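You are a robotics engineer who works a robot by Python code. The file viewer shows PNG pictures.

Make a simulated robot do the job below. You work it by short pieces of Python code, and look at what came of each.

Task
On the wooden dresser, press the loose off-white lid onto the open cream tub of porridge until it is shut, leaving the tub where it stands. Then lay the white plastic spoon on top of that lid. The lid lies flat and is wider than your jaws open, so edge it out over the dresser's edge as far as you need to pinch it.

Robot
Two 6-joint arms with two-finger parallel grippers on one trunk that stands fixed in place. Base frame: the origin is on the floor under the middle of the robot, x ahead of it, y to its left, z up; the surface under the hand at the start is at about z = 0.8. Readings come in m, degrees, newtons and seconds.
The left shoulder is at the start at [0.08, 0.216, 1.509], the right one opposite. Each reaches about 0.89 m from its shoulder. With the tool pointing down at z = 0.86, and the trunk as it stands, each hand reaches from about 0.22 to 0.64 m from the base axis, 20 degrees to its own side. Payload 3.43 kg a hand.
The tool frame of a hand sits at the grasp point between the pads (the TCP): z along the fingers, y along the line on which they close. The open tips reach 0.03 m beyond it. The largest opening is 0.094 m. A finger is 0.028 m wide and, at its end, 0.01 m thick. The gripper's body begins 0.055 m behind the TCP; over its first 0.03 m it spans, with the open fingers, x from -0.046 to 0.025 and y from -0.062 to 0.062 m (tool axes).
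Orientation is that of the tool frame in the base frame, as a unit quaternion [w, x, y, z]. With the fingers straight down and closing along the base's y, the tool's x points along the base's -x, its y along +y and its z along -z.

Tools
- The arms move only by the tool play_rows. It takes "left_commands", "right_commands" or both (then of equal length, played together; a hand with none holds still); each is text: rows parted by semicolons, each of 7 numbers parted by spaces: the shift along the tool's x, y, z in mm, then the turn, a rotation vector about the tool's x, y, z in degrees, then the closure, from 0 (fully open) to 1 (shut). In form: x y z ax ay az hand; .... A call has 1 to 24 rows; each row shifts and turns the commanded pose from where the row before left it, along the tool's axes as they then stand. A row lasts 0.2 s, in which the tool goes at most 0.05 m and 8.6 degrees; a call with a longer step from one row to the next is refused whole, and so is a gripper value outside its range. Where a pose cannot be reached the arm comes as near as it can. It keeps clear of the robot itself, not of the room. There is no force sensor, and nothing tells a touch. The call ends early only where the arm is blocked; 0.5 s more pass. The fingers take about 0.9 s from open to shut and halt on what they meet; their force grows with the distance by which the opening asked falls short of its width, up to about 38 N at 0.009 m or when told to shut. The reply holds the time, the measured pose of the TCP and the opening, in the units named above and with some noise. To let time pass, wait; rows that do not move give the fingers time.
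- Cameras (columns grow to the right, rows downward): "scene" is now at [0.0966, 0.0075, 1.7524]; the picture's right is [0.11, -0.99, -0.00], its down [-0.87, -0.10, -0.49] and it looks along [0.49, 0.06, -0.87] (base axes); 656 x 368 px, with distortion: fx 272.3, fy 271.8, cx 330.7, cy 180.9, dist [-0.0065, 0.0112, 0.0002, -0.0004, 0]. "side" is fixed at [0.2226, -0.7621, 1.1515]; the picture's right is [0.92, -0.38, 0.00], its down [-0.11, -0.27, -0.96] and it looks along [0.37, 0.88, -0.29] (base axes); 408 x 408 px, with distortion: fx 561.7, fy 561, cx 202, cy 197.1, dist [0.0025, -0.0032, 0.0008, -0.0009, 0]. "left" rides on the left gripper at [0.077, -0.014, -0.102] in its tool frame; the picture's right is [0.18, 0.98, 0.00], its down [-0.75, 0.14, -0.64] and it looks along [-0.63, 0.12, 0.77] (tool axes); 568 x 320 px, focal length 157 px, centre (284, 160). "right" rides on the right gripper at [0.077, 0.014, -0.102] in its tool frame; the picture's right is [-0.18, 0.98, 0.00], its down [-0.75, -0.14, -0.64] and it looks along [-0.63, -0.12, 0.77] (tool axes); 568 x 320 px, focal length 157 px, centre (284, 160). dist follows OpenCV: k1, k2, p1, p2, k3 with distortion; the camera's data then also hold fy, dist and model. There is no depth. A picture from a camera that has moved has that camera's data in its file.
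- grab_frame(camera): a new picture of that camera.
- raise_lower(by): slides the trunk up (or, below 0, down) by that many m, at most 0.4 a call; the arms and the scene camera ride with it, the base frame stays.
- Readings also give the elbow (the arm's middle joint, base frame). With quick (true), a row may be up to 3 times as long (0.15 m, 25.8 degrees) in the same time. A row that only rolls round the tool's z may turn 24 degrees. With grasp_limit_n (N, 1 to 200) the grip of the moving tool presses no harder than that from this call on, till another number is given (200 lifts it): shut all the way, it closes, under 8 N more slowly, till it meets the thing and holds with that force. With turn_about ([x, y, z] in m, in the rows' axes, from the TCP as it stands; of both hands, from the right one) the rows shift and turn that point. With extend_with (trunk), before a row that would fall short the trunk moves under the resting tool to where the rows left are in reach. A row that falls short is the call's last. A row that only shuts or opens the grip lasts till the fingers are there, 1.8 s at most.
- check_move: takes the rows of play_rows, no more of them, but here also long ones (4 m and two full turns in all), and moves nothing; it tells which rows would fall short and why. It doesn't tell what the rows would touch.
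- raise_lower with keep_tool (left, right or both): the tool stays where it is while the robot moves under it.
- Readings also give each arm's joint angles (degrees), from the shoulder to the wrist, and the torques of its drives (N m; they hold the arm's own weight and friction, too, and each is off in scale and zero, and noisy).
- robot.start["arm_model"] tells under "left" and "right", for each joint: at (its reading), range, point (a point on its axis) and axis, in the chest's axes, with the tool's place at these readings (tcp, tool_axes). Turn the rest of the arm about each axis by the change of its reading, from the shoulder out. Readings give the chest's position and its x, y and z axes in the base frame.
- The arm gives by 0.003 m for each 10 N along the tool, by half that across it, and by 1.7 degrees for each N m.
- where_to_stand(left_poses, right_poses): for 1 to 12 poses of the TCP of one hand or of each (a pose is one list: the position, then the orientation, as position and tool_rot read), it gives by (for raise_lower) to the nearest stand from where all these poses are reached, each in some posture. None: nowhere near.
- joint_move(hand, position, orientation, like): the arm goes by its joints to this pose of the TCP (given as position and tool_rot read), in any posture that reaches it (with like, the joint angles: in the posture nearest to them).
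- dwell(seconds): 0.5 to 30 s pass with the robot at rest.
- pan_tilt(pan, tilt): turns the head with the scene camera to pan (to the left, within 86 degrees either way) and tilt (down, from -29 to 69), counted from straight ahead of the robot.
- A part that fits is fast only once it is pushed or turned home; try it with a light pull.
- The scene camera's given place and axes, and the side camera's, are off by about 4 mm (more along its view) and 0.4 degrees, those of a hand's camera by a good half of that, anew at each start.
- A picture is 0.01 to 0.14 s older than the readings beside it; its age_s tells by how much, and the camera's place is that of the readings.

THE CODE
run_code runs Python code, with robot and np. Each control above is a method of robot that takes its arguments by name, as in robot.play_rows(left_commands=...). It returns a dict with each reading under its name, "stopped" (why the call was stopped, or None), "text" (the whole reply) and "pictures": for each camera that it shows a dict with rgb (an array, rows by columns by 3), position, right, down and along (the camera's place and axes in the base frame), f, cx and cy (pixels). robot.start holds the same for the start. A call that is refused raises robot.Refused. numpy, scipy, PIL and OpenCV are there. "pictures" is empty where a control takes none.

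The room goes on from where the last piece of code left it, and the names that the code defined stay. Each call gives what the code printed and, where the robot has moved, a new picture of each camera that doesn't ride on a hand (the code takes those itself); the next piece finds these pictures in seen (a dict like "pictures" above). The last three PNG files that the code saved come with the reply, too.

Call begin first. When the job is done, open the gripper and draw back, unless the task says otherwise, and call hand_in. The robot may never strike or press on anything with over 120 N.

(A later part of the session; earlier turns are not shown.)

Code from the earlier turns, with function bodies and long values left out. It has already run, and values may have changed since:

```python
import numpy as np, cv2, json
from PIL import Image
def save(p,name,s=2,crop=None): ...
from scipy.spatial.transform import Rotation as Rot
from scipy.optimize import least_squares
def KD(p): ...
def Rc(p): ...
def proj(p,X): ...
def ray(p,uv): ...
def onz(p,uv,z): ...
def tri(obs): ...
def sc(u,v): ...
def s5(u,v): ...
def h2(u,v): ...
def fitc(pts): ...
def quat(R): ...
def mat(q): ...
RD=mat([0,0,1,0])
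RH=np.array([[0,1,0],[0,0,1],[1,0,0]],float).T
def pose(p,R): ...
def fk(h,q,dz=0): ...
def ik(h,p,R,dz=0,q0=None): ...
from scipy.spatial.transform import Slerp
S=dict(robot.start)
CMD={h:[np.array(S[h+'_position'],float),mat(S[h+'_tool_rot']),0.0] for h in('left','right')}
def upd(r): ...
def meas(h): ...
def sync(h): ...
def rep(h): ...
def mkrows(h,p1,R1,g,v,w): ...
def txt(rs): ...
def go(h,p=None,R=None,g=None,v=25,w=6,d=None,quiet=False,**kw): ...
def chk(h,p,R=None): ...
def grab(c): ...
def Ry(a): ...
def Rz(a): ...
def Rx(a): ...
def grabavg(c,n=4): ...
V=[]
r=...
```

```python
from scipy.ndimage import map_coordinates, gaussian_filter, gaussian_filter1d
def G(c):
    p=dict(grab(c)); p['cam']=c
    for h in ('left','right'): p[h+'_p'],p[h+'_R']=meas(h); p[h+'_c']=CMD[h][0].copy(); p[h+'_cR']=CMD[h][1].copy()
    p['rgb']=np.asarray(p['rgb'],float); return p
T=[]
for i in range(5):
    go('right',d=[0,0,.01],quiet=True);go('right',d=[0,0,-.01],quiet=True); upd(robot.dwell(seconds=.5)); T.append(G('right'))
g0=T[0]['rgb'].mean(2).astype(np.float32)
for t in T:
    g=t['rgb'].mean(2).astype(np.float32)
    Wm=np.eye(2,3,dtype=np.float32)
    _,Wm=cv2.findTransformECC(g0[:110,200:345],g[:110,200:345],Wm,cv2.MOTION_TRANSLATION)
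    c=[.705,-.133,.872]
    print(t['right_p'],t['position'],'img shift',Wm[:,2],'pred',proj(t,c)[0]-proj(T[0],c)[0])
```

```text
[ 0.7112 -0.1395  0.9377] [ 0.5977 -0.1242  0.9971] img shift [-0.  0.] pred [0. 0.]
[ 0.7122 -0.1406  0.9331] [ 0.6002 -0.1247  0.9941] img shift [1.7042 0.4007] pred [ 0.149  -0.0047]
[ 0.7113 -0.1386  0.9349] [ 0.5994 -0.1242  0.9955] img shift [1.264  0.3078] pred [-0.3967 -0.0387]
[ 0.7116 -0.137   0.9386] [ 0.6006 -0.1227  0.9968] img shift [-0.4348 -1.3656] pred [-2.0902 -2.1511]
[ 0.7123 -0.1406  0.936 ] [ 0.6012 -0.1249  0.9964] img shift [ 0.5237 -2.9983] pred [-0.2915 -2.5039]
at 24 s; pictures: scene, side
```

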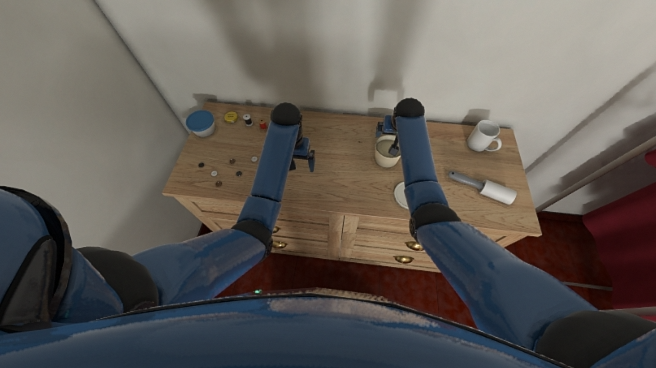

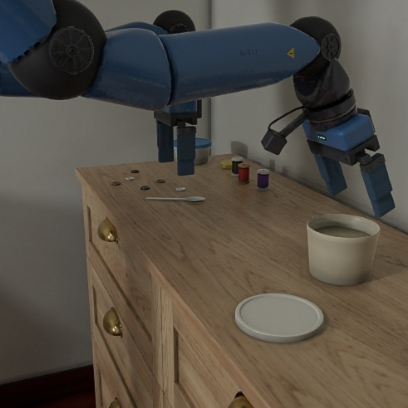

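```python
V=[V[0],V[1]]+T[:2]
def view(h,p,R):
    go(h,p,R,quiet=True); upd(robot.dwell(seconds=.5)); V.append(G(h)); return V[-1]
view('right',[.69,-.20,.945],Rz(25)@Ry(-25)@RD)
view('right',[.68,-.07,.945],Rz(-25)@Ry(-25)@RD)
view('right',[.62,-.13,.93],Ry(-30)@RD)
view('right',[.57,-.15,.90],Ry(-35)@RD)
view('right',[.53,-.2,.87],Ry(-30)@RD)
view('right',[.55,-.26,.87],Rz(20)@Ry(-10)@RD)
view('right',[.59,-.217,.865],RD)
def sheet(ps,name,cols=2,s=1):
    ims=[cv2.resize(np.clip(p['rgb'] if isinstance(p,dict) else p,0,255).astype(np.uint8),None,fx=s,fy=s,interpolation=cv2.INTER_CUBIC) for p in ps]
    H=max(i.shape[0] for i in ims);W=max(i.shape[1] for i in ims); rows=-(-len(ims)//cols)
    o=np.zeros((H*rows,W*cols,3),np.uint8)
    for k,i in enumerate(ims): o[(k//cols)*H:(k//cols)*H+i.shape[0],(k%cols)*W:(k%cols)*W+i.shape[1]]=i
    Image.fromarray(o).save(name)
sheet(V[3:],'a.png',2)
```

```text
at 37 s; pictures: scene, side, a.png
```

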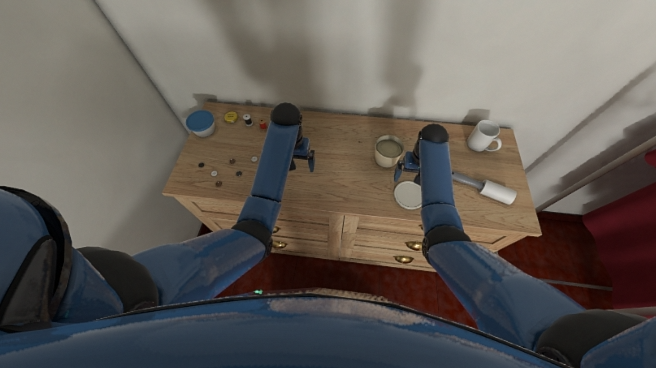

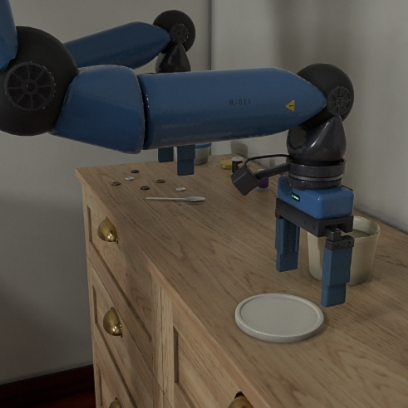

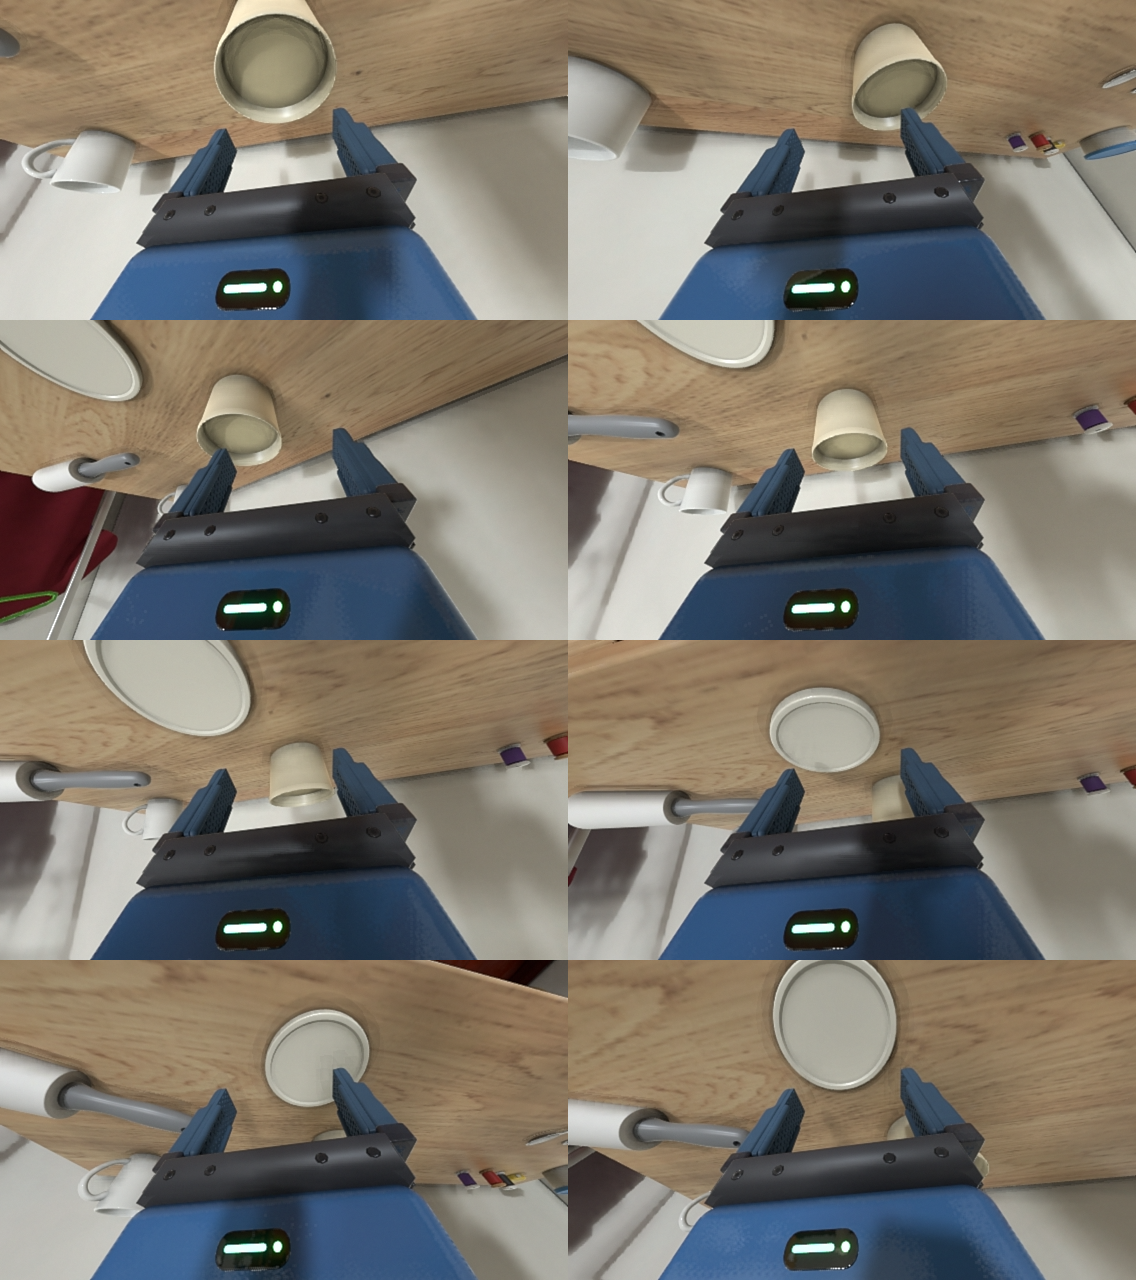

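```python
from scipy.spatial import ConvexHull
def circ(c,r,n=90,R=np.eye(3)):
    t=np.linspace(0,2*np.pi,n,endpoint=False); return np.array(c)+np.c_[r*np.cos(t),r*np.sin(t),0*t]@R.T
def hull(p,X):
    uv=proj(p,X); return uv[ConvexHull(uv).vertices]
def sdist(poly,q):
    a=poly;b=np.roll(poly,-1,0);e=b-a;n=np.c_[e[:,1],-e[:,0]];n/=np.linalg.norm(n,axis=1)[:,None]+1e-12
    return np.max(np.einsum('qkj,kj->qk',q[:,None]-a[None],n),1)
def gmask(p):
    im=p['rgb'].astype(float); m=((im[...,2]>im[...,0]+8)|(im.max(2)<45)).astype(np.uint8)
    return cv2.dilate(m,np.ones((7,7),np.uint8))>0
def chroma(p):
    im=p['rgb'].astype(float); return im[...,2]*1.0-0.0*im[...,0]
def edges(p,poly,rng=5,step=3,thr=6,ch=None):
    im=chroma(p) if ch is None else ch; m=gmask(p); c=np.vstack([poly,poly[:1]]); s=np.r_[0,np.cumsum(np.linalg.norm(np.diff(c,axis=0),axis=1))]
    at=lambda t:np.c_[np.interp(t%s[-1],s,c[:,0]),np.interp(t%s[-1],s,c[:,1])]
    ts=np.arange(0,s[-1],step); q=at(ts); e=at(ts+2)-at(ts-2); n=np.c_[e[:,1],-e[:,0]]; n/=np.linalg.norm(n,axis=1)[:,None]
    ds=np.arange(-rng,rng+.01,.1); out=[]
    for a,b in zip(q,n):
        L=a+ds[:,None]*b
        if L.min()<1 or L[:,0].max()>im.shape[1]-2 or L[:,1].max()>im.shape[0]-2: continue
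        if m[L[:,1].round().astype(int),L[:,0].round().astype(int)].any(): continue
        pr=map_coordinates(im,[L[:,1],L[:,0]],order=1); g=-gaussian_filter1d(pr,5,order=1,mode='nearest')*10; k=np.argmax(g)
        if g[k]>thr and 3<k<len(ds)-4: out.append(L[k])
    return np.array(out).reshape(-1,2)
def adj(p,m=np.zeros(6),t=np.zeros(3)):
    q=dict(p); R=Rc(p); q['position']=p['position']+m[:3]@R+t; M=Rot.from_rotvec(m[3:]).as_matrix()@R; q['right'],q['down'],q['along']=M; return q
def draw(p,polys,pts=(),s=3,crop=None):
    im=cv2.resize(np.clip(p['rgb'],0,255).astype(np.uint8),None,fx=s,fy=s,interpolation=cv2.INTER_CUBIC)
    for k,pl in enumerate(polys): cv2.polylines(im,[np.round(((pl+.5)*s-.5)*16).astype(np.int32)],True,[(255,0,0),(0,200,255),(255,0,255)][k%3],1,cv2.LINE_AA,4)
    for a in pts: cv2.circle(im,tuple(np.round((a+.5)*s-.5).astype(int).tolist()),1,(0,255,0),-1)
    if crop: im=im[crop[1]*s:crop[3]*s,crop[0]*s:crop[2]*s]
    return im
# x: lidx lidy zt lidh lidr | tubx tuby tubz rtop rbot
def lidX(x): return np.vstack([circ([x[0],x[1],x[2]],x[4]),circ([x[0],x[1],x[2]+x[3]],x[4])])
def tubX(x): return np.vstack([circ([x[5],x[6],x[7]],x[8]),circ([x[5],x[6],x[2]],x[9])])
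x=np.array([.550,-.216,.8,.008,.0545,.705,-.132,.873,.052,.044]); m=np.zeros(6); tt=np.zeros((len(V),3))
use={0:'l',1:'t',2:'t',3:'t',4:'t',5:'tl',6:'tl',7:'l',8:'l',9:'l',10:'l'}
for it,rng in enumerate((6,4,2.5)):
    E=[]
    for i,u in use.items():
        p=adj(V[i],m,tt[i])
        for k in u:
            f=lidX if k=='l' else tubX; e=edges(p,hull(p,f(x)),rng)
            if len(e)>5: E.append((i,f,e))
    def res(z):
        x,m,tt=z[:10],z[10:16],z[16:].reshape(-1,3)
        return np.concatenate([np.tanh(sdist(hull(adj(V[i],m,tt[i]),f(x)),e)/1.0)*1.0/0.8 for i,f,e in E]+[m[:3]/.002,m[3:]/.004,tt.ravel()/.0009]) if it else np.concatenate([np.arcsinh(sdist(hull(adj(V[i],m,tt[i]),f(x)),e)) for i,f,e in E]+[m[:3]/.002,m[3:]/.004,tt.ravel()/.0009])
    s=least_squares(res,np.r_[x,m,tt.ravel()],x_scale=.001,max_nfev=15); x,m,tt=s.x[:10],s.x[10:16],s.x[16:].reshape(-1,3); print(x,m,np.abs(tt).max(),np.sqrt(np.mean(s.fun**2)))
print('sd',np.sqrt(np.diag(np.linalg.inv(s.jac.T@s.jac)))[:16]); print(tt*1000)
X0=x.copy(); MR=m.copy()
ims=[]
for i in (0,1,4,6,8,10):
    p=adj(V[i],m,tt[i]); ims.append(draw(p,[hull(p,f(x)) for j,f,e in E if j==i],np.vstack([e for j,f,e in E if j==i]),3,(190,0,390,160)))
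sheet(ims,'a.png',3)
```

```text
[ 0.5513 -0.2215  0.7969  0.015   0.0504  0.7033 -0.1392  0.8735  0.0506  0.0422] [-0.0041  0.0019  0.0042  0.0047 -0.0069 -0.0102] 0.002180962117438772 1.215218154326673
[ 0.5488 -0.2196  0.7969  0.0147  0.0498  0.6992 -0.1388  0.8722  0.0522  0.0433] [-0.0005  0.0007  0.0023  0.002  -0.0011 -0.0048] 0.002727328424297107 0.6881990465587575
[ 0.5494 -0.2199  0.797   0.0139  0.0503  0.6995 -0.1388  0.8722  0.0521  0.0434] [-0.0007  0.0011  0.0027 -0.0001 -0.0022 -0.0047] 0.0030009573783042285 0.5984297929630562
sd [0.001  0.0012 0.0014 0.0005 0.0002 0.001  0.0012 0.0013 0.0002 0.0003 0.0013 0.0012 0.0011 0.0023 0.0026 0.0018]
[[-1.3888 -0.89    0.3117]
 [ 0.7186 -0.0375  0.2478]
 [ 1.4284  0.7845 -0.5585]
 [-0.3062 -0.3846 -0.8573]
 [-0.8538 -0.9771 -0.3948]
 [ 1.0719  0.077  -0.5715]
 [-0.5498  0.5859 -1.335 ]
 [-1.6636  0.5461  2.7646]
 [-0.0099 -0.5792  1.1359]
 [ 3.001   1.7695 -1.3852]
 [-1.4472 -0.8958  0.6429]]
at 37 s; pictures: a.png
```

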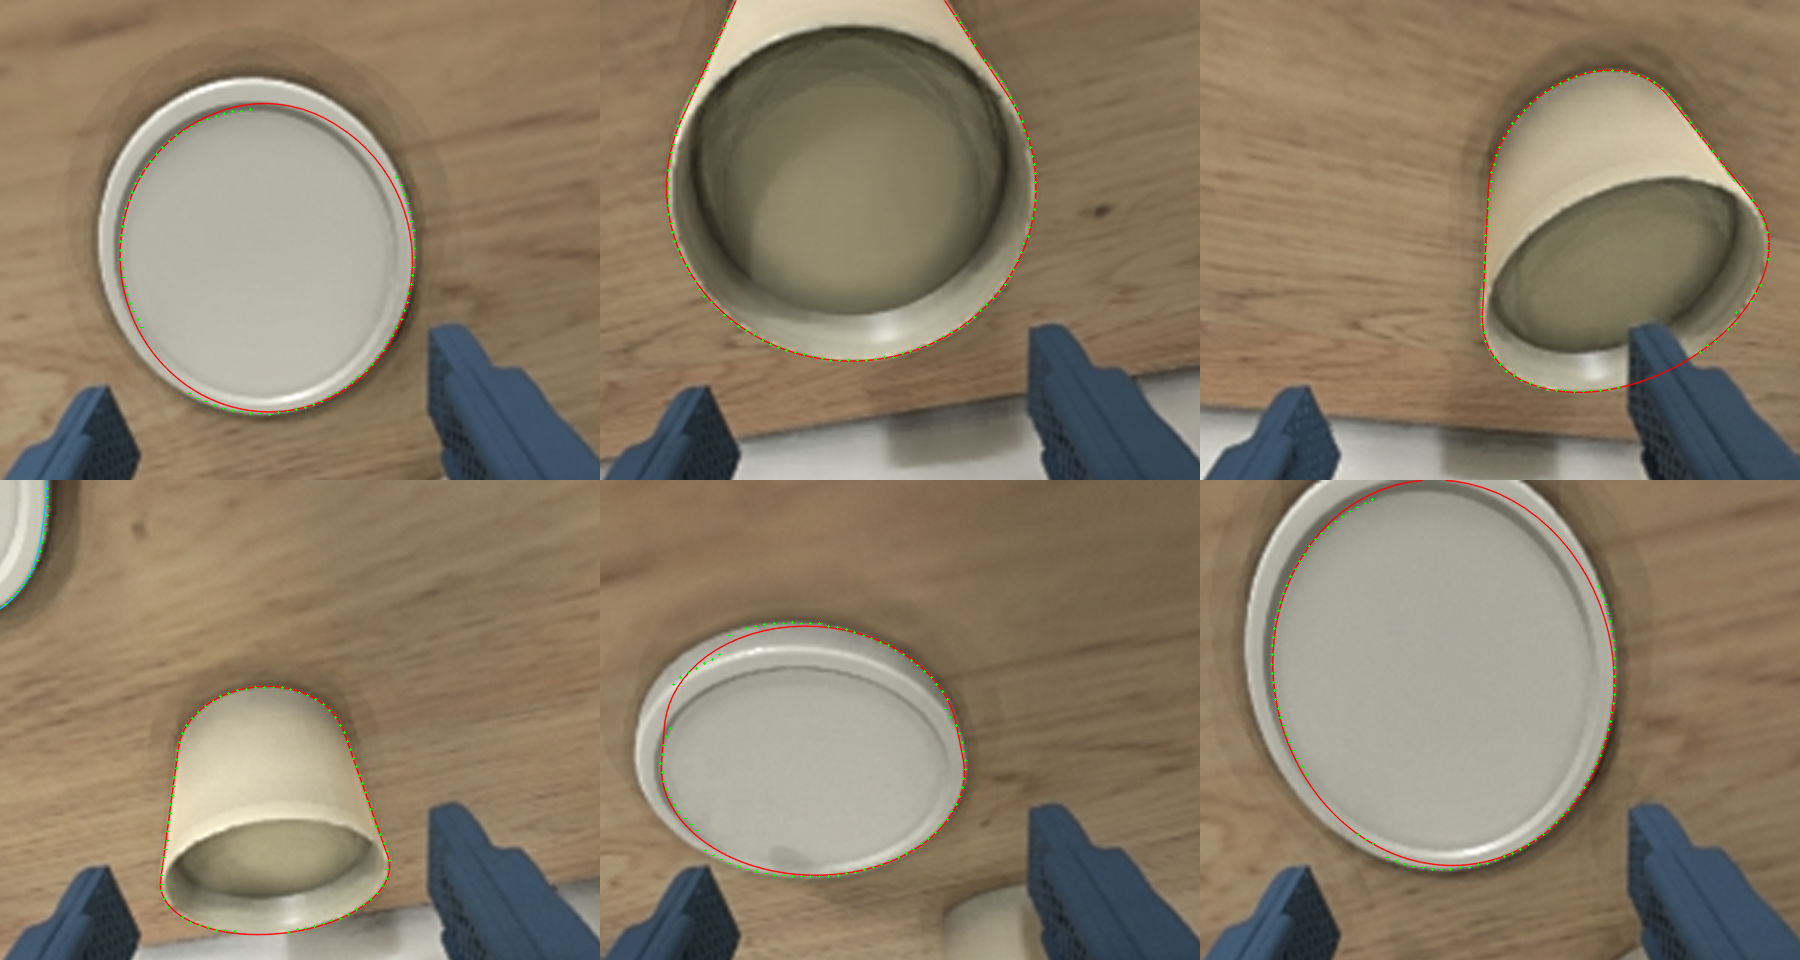

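```python
def chl(p):
    im=p['rgb'].astype(float); return 200*(im[...,2]+3)/(im[...,0]+3)
def chm(p):
    im=p['rgb'].astype(float); return 2*(im[...,2]-.62*im[...,0])
x=np.array([.545,-.223,.799,.008,.0548,.6995,-.1388,.8722,.052,.0434]); m=np.zeros(6); tt=np.zeros((len(V),3))
for it,rng in enumerate((6,4,2.5)):
    E=[]
    for i,u in use.items():
        p=adj(V[i],m,tt[i])
        for k in u:
            f=lidX if k=='l' else tubX; e=edges(p,hull(p,f(x)),rng if (it or k=='t') else 8,ch=(chl(p) if it==0 else chm(p)) if k=='l' else None,thr=5)
            if len(e)>5: E.append((i,f,e))
    def res(z):
        x,m,tt=z[:10],z[10:16],z[16:].reshape(-1,3)
        return np.concatenate([np.arcsinh(2*sdist(hull(adj(V[i],m,tt[i]),f(x)),e))*.6 for i,f,e in E]+[m[:3]/.002,m[3:]/.004,tt.ravel()/.0009])
    s=least_squares(res,np.r_[x,m,tt.ravel()],x_scale=.001,max_nfev=15); x,m,tt=s.x[:10],s.x[10:16],s.x[16:].reshape(-1,3); print(x,m,np.abs(tt).max(),np.sqrt(np.mean(s.fun**2)))
print('sd',np.sqrt(np.diag(np.linalg.inv(s.jac.T@s.jac)))[:16]); print(tt*1000)
X0=x.copy(); MR=m.copy()
ims=[]
for i in (0,7,9,6,8,10):
    p=adj(V[i],m,tt[i]); ims.append(draw(p,[hull(p,f(x)) for j,f,e in E if j==i],np.vstack([e for j,f,e in E if j==i]),3,(190,0,390,160) if i!=7 else (70,0,270,160)))
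sheet(ims,'a.png',3)
```

```text
[ 0.5501 -0.2204  0.8014  0.0077  0.0541  0.6995 -0.1369  0.8749  0.0513  0.0428] [ 0.0016  0.0015  0.0041  0.0015 -0.0035 -0.0014] 0.0010582869889125125 0.3135245531598523
[ 0.55   -0.2204  0.8014  0.0076  0.0538  0.6995 -0.1368  0.875   0.0513  0.0428] [ 0.0016  0.0015  0.0041  0.0019 -0.0037 -0.0017] 0.0010375430892116673 0.33336998104932397
[ 0.55   -0.2204  0.8013  0.0078  0.0538  0.6995 -0.1369  0.875   0.0513  0.0428] [ 0.0015  0.0015  0.004   0.0022 -0.0038 -0.0014] 0.0011073340329296939 0.29119277978164
sd [0.001  0.0012 0.0013 0.0004 0.0002 0.0009 0.0012 0.0013 0.0002 0.0003 0.0012 0.0012 0.0011 0.0022 0.0025 0.0018]
[[ 0.0682 -0.5647 -0.3297]
 [ 0.2998 -0.1589  0.8117]
 [ 1.0068  0.6722  0.0326]
 [-0.7016 -0.4875 -0.2391]
 [ 0.0355 -0.0545  0.1636]
 [ 0.0505 -0.7379 -0.2884]
 [-0.028   0.2194 -0.2622]
 [-0.3847  0.9756  1.1073]
 [ 0.2753  0.1101 -0.3716]
 [-0.3002  0.1799 -0.2076]
 [-0.321  -0.1545 -0.4166]]
at 37 s; pictures: a.png
```

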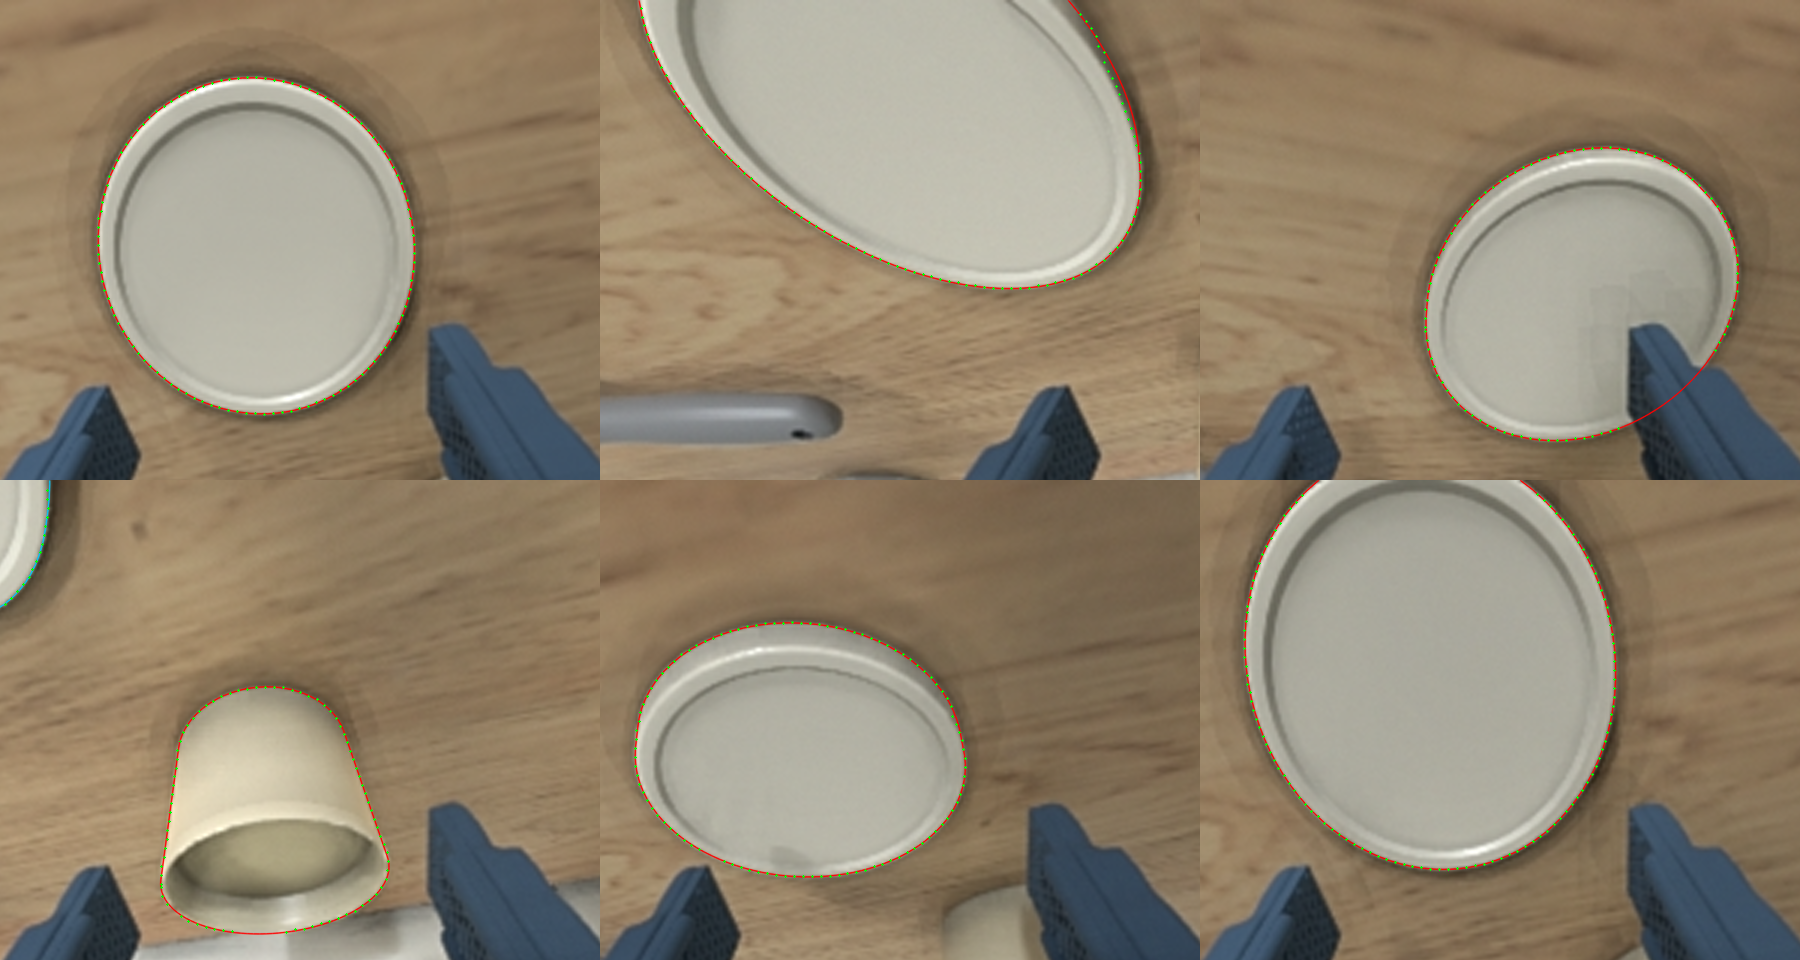

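```python
ZT=0.801
pa=adj(V[0],MR); print('edge',onz(pa,[h2(5,65),h2(100,34),h2(195,5)],ZT))
def settle(h,t=.5): upd(robot.dwell(seconds=t)); rep(h)
CMD['right'][0]+= [.0018,0,.0008]
go('right',[.626,-.2204,.865],RD,g=.47,v=12)
go('right',[.626,-.2204,.842],RD,v=8)
a=G('right'); b=G('side')
sheet([draw(a,[],s=3,crop=(170,0,400,200)),draw(b,[],s=4,crop=(220,220,400,370))],'a.png',2)
```

```text
edge [[ 0.458  -0.4454  0.801 ]
 [ 0.4574 -0.3933  0.801 ]
 [ 0.4574 -0.3462  0.801 ]]
right pos [ 0.6282 -0.2218  0.8665] err mm [ 2.2 -1.4  1.5] rot err [0.23 0.11 0.  ] w 0.0501 q [0.7, 34.0, 0.0, 52.2, 0.2, -86.3, -0.7] tau [0.18, 18.5, -0.37, 6.9, -0.02, -0.02, -0.07] stopped None
right pos [ 0.6269 -0.221   0.8421] err mm [ 0.9 -0.6  0.1] rot err [0.23 0.11 0.  ] w 0.0501 q [0.6, 35.3, 0.0, 45.5, 0.2, -80.9, -0.6] tau [-0.03, 18.54, -0.35, 6.61, 0.0, 0.06, -0.03] stopped None
at 39 s; pictures: scene, side, a.png
```

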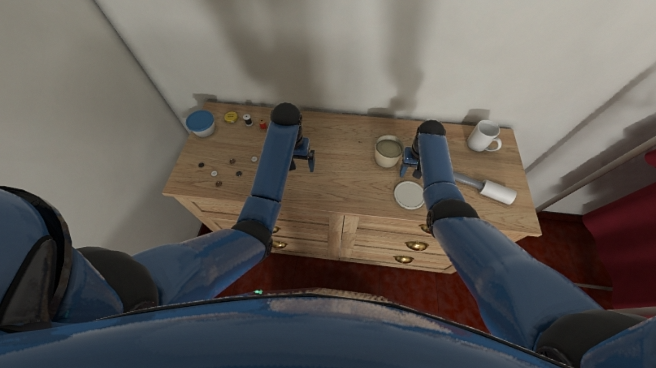

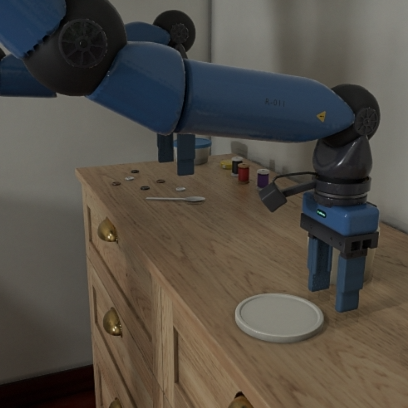

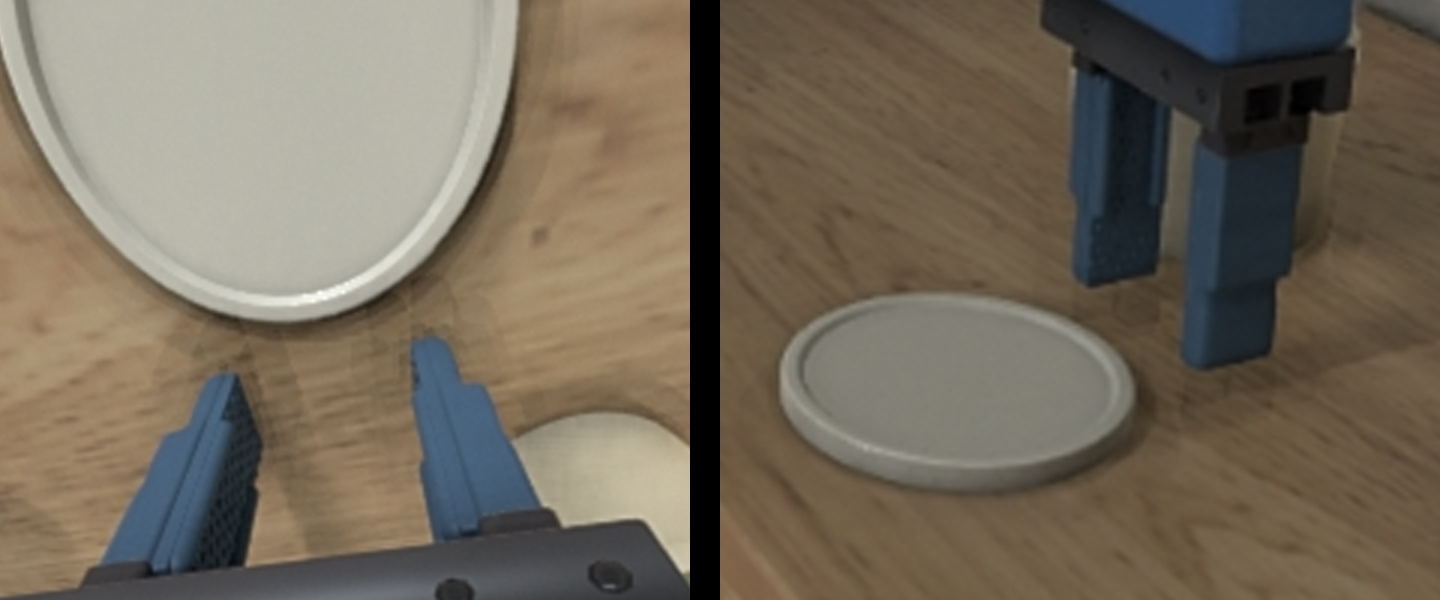

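```python
go('right',[.625,-.2204,.8335],RD,v=4)
go('right',[.572,-.2204,.8335],RD,v=5)
a=G('right'); b=G('side')
def fitlid(p,c0,z=ZT,rng=(8,3),R=np.eye(3),m=None):
    p=adj(p,(MR if p['cam']=='right' else ML) if m is None else m) if p['cam'] in('left','right') else p
    c=np.array(c0[:2],float); f=lambda c:np.vstack([circ([c[0],c[1],z],.0538),circ([c[0],c[1],z+.0078],.0538)])
    for k,r in enumerate(rng):
        e=edges(p,hull(p,f(c)),r,ch=chl(p) if k==0 else chm(p),thr=5)
        s=least_squares(lambda c:np.arcsinh(2*sdist(hull(p,f(c)),e)),c,x_scale=.001); c=s.x
    return c,np.sqrt(np.mean(s.fun**2)),draw(p,[hull(p,f(c))],e,3)
c,e,im=fitlid(a,[.511,-.2204]); print(c,e)
sheet([im[:600,400:1300],draw(b,[],s=4,crop=(170,220,380,370))],'a.png',2)
```

```text
right pos [ 0.6255 -0.2197  0.8337] err mm [0.5 0.7 0.2] rot err [0.23 0.11 0.  ] w 0.0501 q [0.5, 35.5, 0.0, 43.5, 0.2, -79.0, -0.6] tau [-0.03, 19.11, -0.45, 6.78, 0.0, -0.02, -0.04] stopped None
right pos [ 0.573  -0.2188  0.8339] err mm [1.  1.6 0.4] rot err [0.23 0.   0.  ] w 0.0501 q [0.4, 23.3, 0.0, 63.8, 0.2, -87.1, -0.5] tau [0.18, 16.47, -0.48, 6.55, 0.02, 0.07, -0.07] stopped None
[ 0.5117 -0.2194] 0.34922265786318274
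at 42 s; pictures: scene, side, a.png
```

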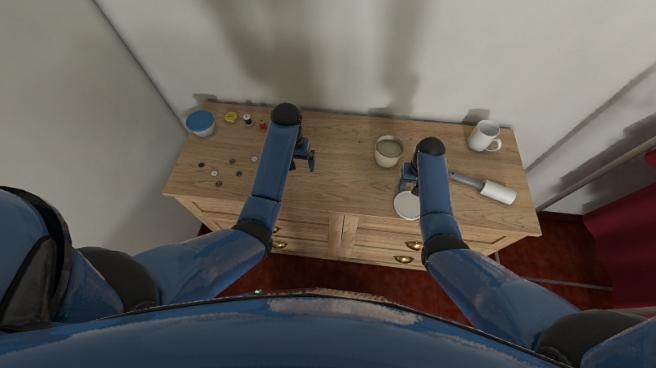

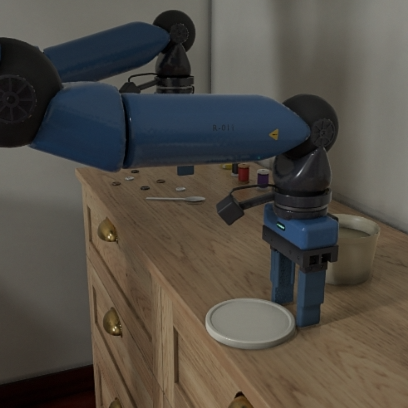

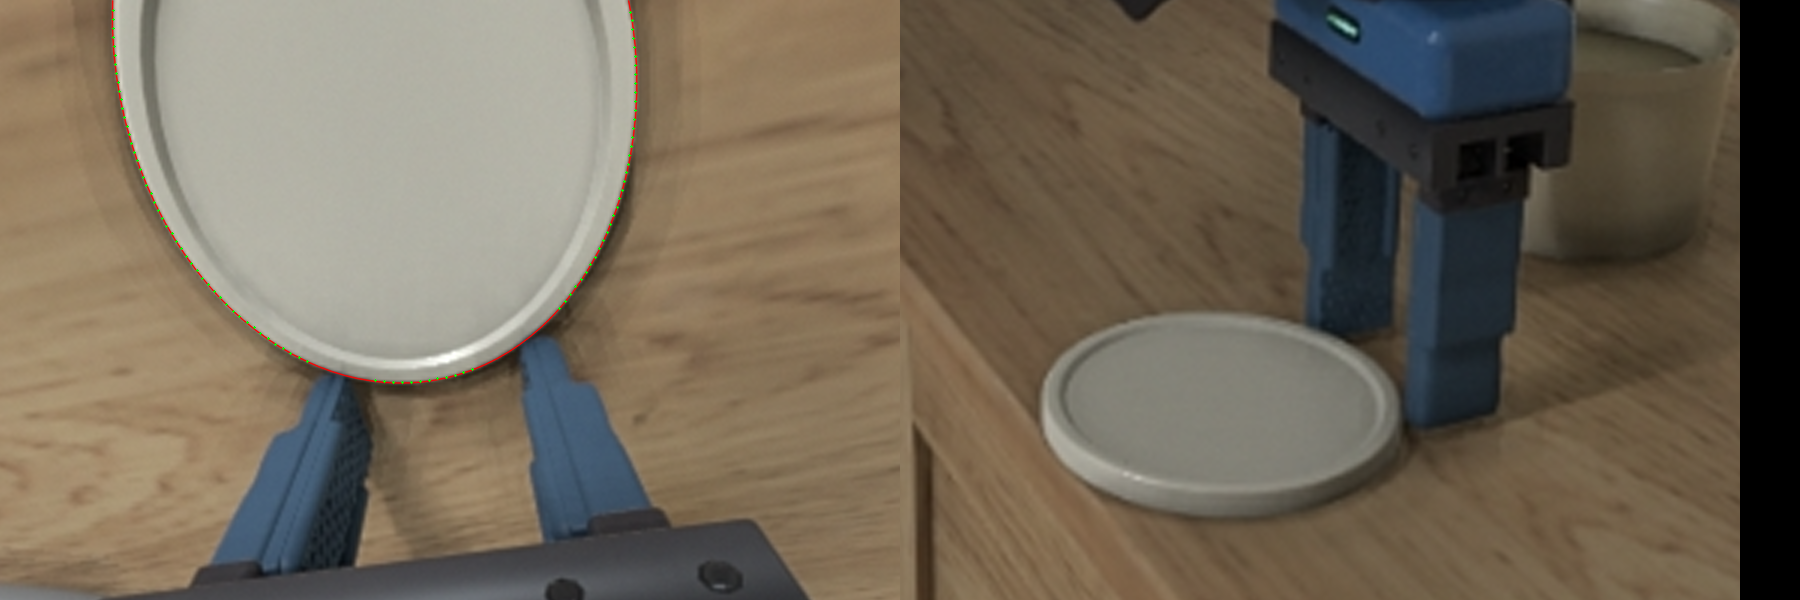

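```python
go('right',[.542,-.2204,.8335],RD,v=4)
go('right',[.552,-.2204,.836],RD,v=5,quiet=True)
go('right',[.545,-.2204,.88],RD,v=12,quiet=True)
go('right',[.50,-.2204,.88],RD,v=15,g=.47); upd(robot.dwell(seconds=.5))
a=G('right'); b=G('side')
c,e,im=fitlid(a,[.4817,-.2194]); print(c,e); LID=c
sheet([im[:600,400:1300],draw(b,[],s=4,crop=(150,240,360,390))],'a.png',2); save(a,'b.png',2)
```

```text
right pos [ 0.5408 -0.2207  0.8335] err mm [-1.2 -0.3  0. ] rot err [0.23 0.   0.  ] w 0.0501 q [0.7, 17.5, 0.0, 72.8, 0.2, -90.3, -0.7] tau [0.13, 14.49, -0.39, 6.45, 0.02, 0.04, -0.05] stopped None
right pos [ 0.4986 -0.219   0.8808] err mm [-1.4  1.4  0.8] rot err [ 0.23 -0.11  0.  ] w 0.0501 q [0.5, 10.1, 0.0, 91.4, 0.2, -101.4, -0.5] tau [-0.08, 12.4, -0.47, 6.66, 0.01, -0.07, -0.01] stopped None
[ 0.4792 -0.2205] 0.44792416984961614
at 48 s; pictures: scene, side, a.png, b.png
```

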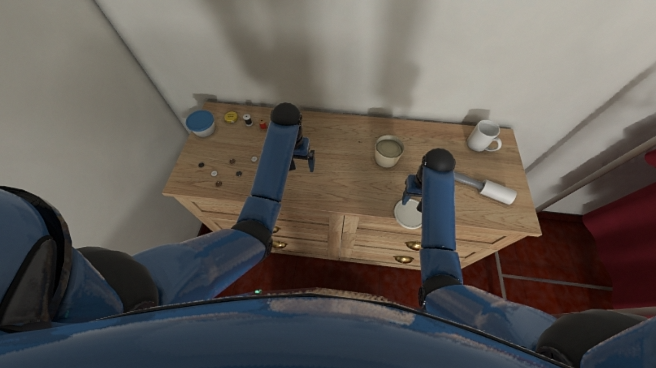

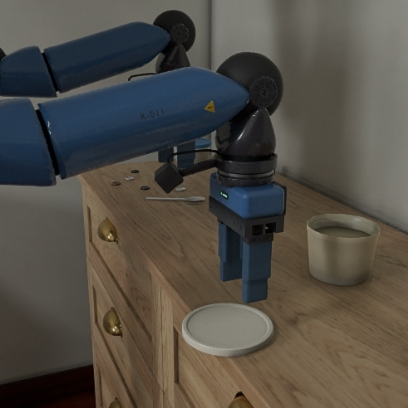

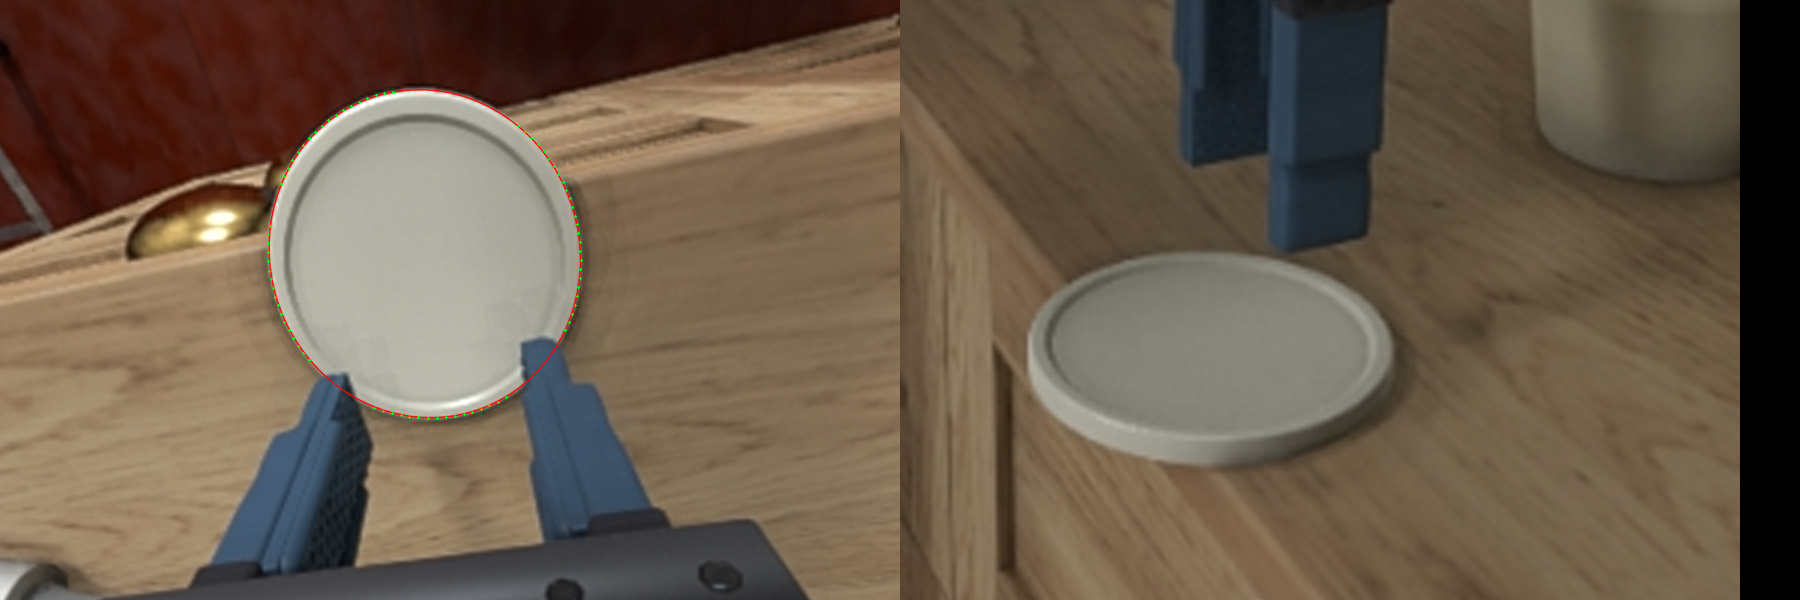

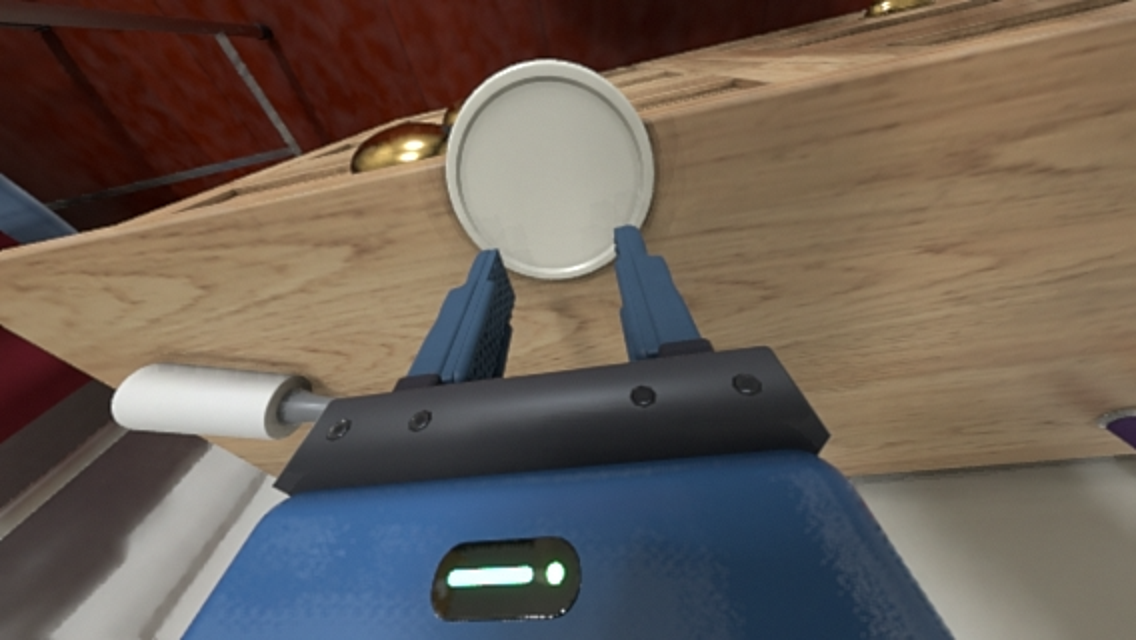

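```python
pa=adj(a,MR); print('edge',onz(pa,[h2(352,173),h2(440,156),h2(650,120),h2(830,83),h2(1000,40)],ZT))
go('right',[.50,-.2204,.95],RD,v=20)
q0=np.array(S['right_joint angles']); 
q1,e=ik('right',np.array([.40,-.2204,.92]),RH,-.099,[0,-20,0,80,0,30,90]); print(q1,e)
for t in np.linspace(0,1,11):
    p,R,pts=fk('right',q0+(q1-q0)*t,-.099); print(round(t,1),'tip',p+R[:,2]*.03,'wrist',pts[5],'cam',p+R@[.077,.014,-.102])
```

```text
edge [[ 0.4529 -0.3231  0.801 ]
 [ 0.4538 -0.2735  0.801 ]
 [ 0.4575 -0.1664  0.801 ]
 [ 0.458  -0.085   0.801 ]
 [ 0.4554 -0.0182  0.801 ]]
right pos [ 0.4998 -0.2201  0.9514] err mm [-0.2  0.3  1.4] rot err [0.23 0.   0.  ] w 0.0501 q [0.6, 12.3, 0.0, 101.4, 0.2, -113.7, -0.6] tau [-0.23, 12.77, -0.47, 6.37, -0.02, 0.01, -0.01] stopped None
[  2.2 -32.    0.   98.   -5.3  24.1  94.8] 0.0
0.0 tip [ 0.4997 -0.2197  0.9224] wrist [ 0.4996 -0.2205  1.1574] cam [ 0.4226 -0.2062  1.0544]
0.1 tip [ 0.5161 -0.2233  0.8919] wrist [ 0.4792 -0.2214  1.124 ] cam [ 0.4228 -0.1954  1.0105]
0.2 tip [ 0.5289 -0.227   0.8687] wrist [ 0.4562 -0.2222  1.0921] cam [ 0.4236 -0.1856  0.9724]
0.3 tip [ 0.5374 -0.2304  0.8529] wrist [ 0.4306 -0.2227  1.0622] cam [ 0.4238 -0.177   0.9413]
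0.4 tip [ 0.5408 -0.233   0.8444] wrist [ 0.4026 -0.2231  1.0343] cam [ 0.4222 -0.1695  0.9182]
0.5 tip [ 0.5386 -0.2346  0.8428] wrist [ 0.3724 -0.2233  1.0086] cam [ 0.4171 -0.163   0.9032]
0.6 tip [ 0.5303 -0.2349  0.8477] wrist [ 0.3402 -0.2232  0.9854] cam [ 0.4071 -0.1573  0.8964]
0.7 tip [ 0.5155 -0.2336  0.8586] wrist [ 0.3061 -0.2229  0.9648] cam [ 0.3911 -0.1525  0.8972]
0.8 tip [ 0.4939 -0.2307  0.8747] wrist [ 0.2704 -0.2224  0.9469] cam [ 0.3678 -0.1485  0.9046]
0.9 tip [ 0.4654 -0.2263  0.8955] wrist [ 0.2332 -0.2216  0.9319] cam [ 0.3368 -0.1454  0.9173]
1.0 tip [ 0.4299 -0.2207  0.92  ] wrist [ 0.1949 -0.2205  0.9199] cam [ 0.298  -0.1436  0.9339]
at 49 s; pictures: scene, side
```

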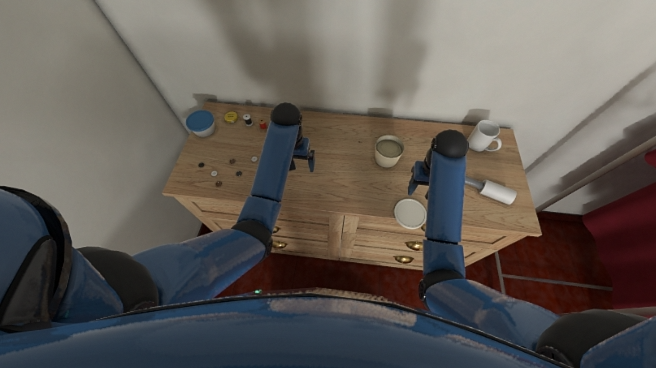

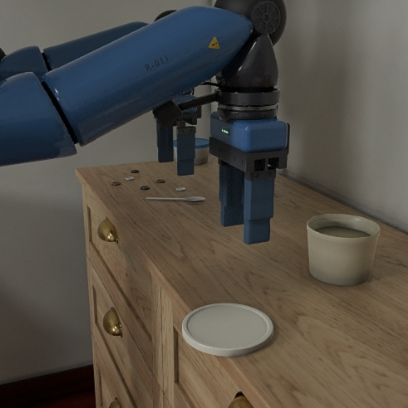

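```python
go('right',[.48,-.2204,.99],Ry(-55)@RD,v=20,w=6)
q0=np.array(S['right_joint angles']); 
tgt=np.array([.42,-.2204,.94])
q1,e=ik('right',tgt,RH,-.099,[0,-20,0,80,0,30,90]); print(q1,e)
print(min(fk('right',q0+(q1-q0)*t,-.099)[0][2] for t in np.linspace(0,1,11)))
r=robot.joint_move(hand='right',position=tgt.tolist(),orientation=quat(RH),like=q1.tolist()); upd(r); CMD['right'][0]=tgt;CMD['right'][1]=RH; rep('right'); print(S['chest position'])
chk('right',[.38,-.2204,.805])
```

```text
right pos [ 0.4781 -0.2205  0.9922] err mm [-1.9 -0.1  2.2] rot err [0.05 0.08 0.15] w 0.0501 q [1.2, -19.1, 0.0, 125.5, 1.2, -51.5, -1.5] tau [-0.63, 3.19, -0.45, 7.65, -0.08, 1.01, 0.01] stopped None
[  1.8 -30.7   0.  101.5  -5.6  19.3  95.3] 0.0
0.9400781929986533
right pos [ 0.4199 -0.2208  0.9407] err mm [-0.1 -0.4  0.7] rot err [-0.11  0.23 -0.34] w 0.0501 q [1.7, -30.7, 0.0, 101.8, -4.4, 18.9, 94.1] tau [-0.45, -1.17, -0.4, 7.46, 0.07, 1.07, -0.05] stopped None
[0.0007, -0.0005, 1.4094]
every row is in reach
at 54 s; pictures: scene, side
```

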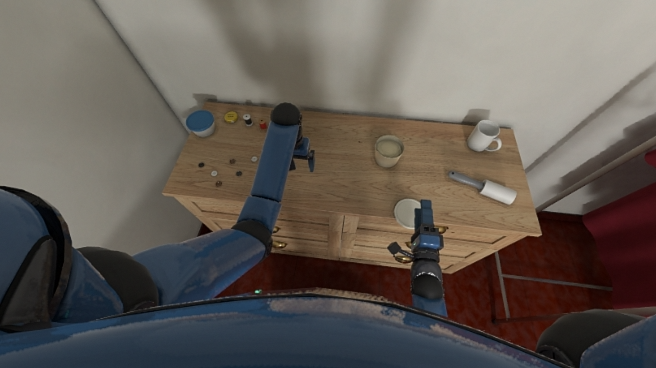

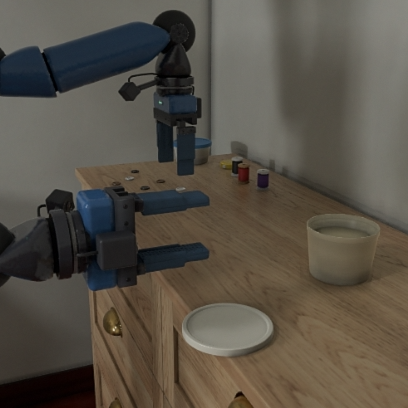

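```python
go('right',[.376,-.2204,.92],RH,v=15,quiet=True)
go('right',[.376,-.2204,.805],RH,v=15,g=.6); settle('right')
a=G('right'); b=G('side')
pa=adj(a,MR); f=np.vstack([circ([.480,-.2205,ZT],.0538),circ([.480,-.2205,ZT+.0078],.0538)])
sheet([draw(pa,[hull(pa,f)],s=4,crop=(170,0,400,200)),draw(b,[],s=4,crop=(60,240,290,408))],'a.png',2); save(a,'b.png',2)
```

```text
right pos [ 0.3768 -0.2201  0.8053] err mm [0.8 0.3 0.3] rot err [-0.23 -0.34 -0.34] w 0.0369 q [2.5, -21.9, 0.0, 65.5, -3.1, 46.8, 91.9] tau [-0.34, -0.86, -0.43, 5.33, 0.06, 1.12, -0.02] stopped None
right pos [ 0.3764 -0.22    0.8056] err mm [0.4 0.4 0.6] rot err [-0.23 -0.23 -0.23] w 0.0369 q [2.5, -22.0, 0.0, 65.7, -3.1, 46.5, 92.0] tau [-0.14, -0.93, -0.42, 5.4, 0.0, 1.11, -0.01] stopped None
at 58 s; pictures: scene, side, a.png, b.png
```

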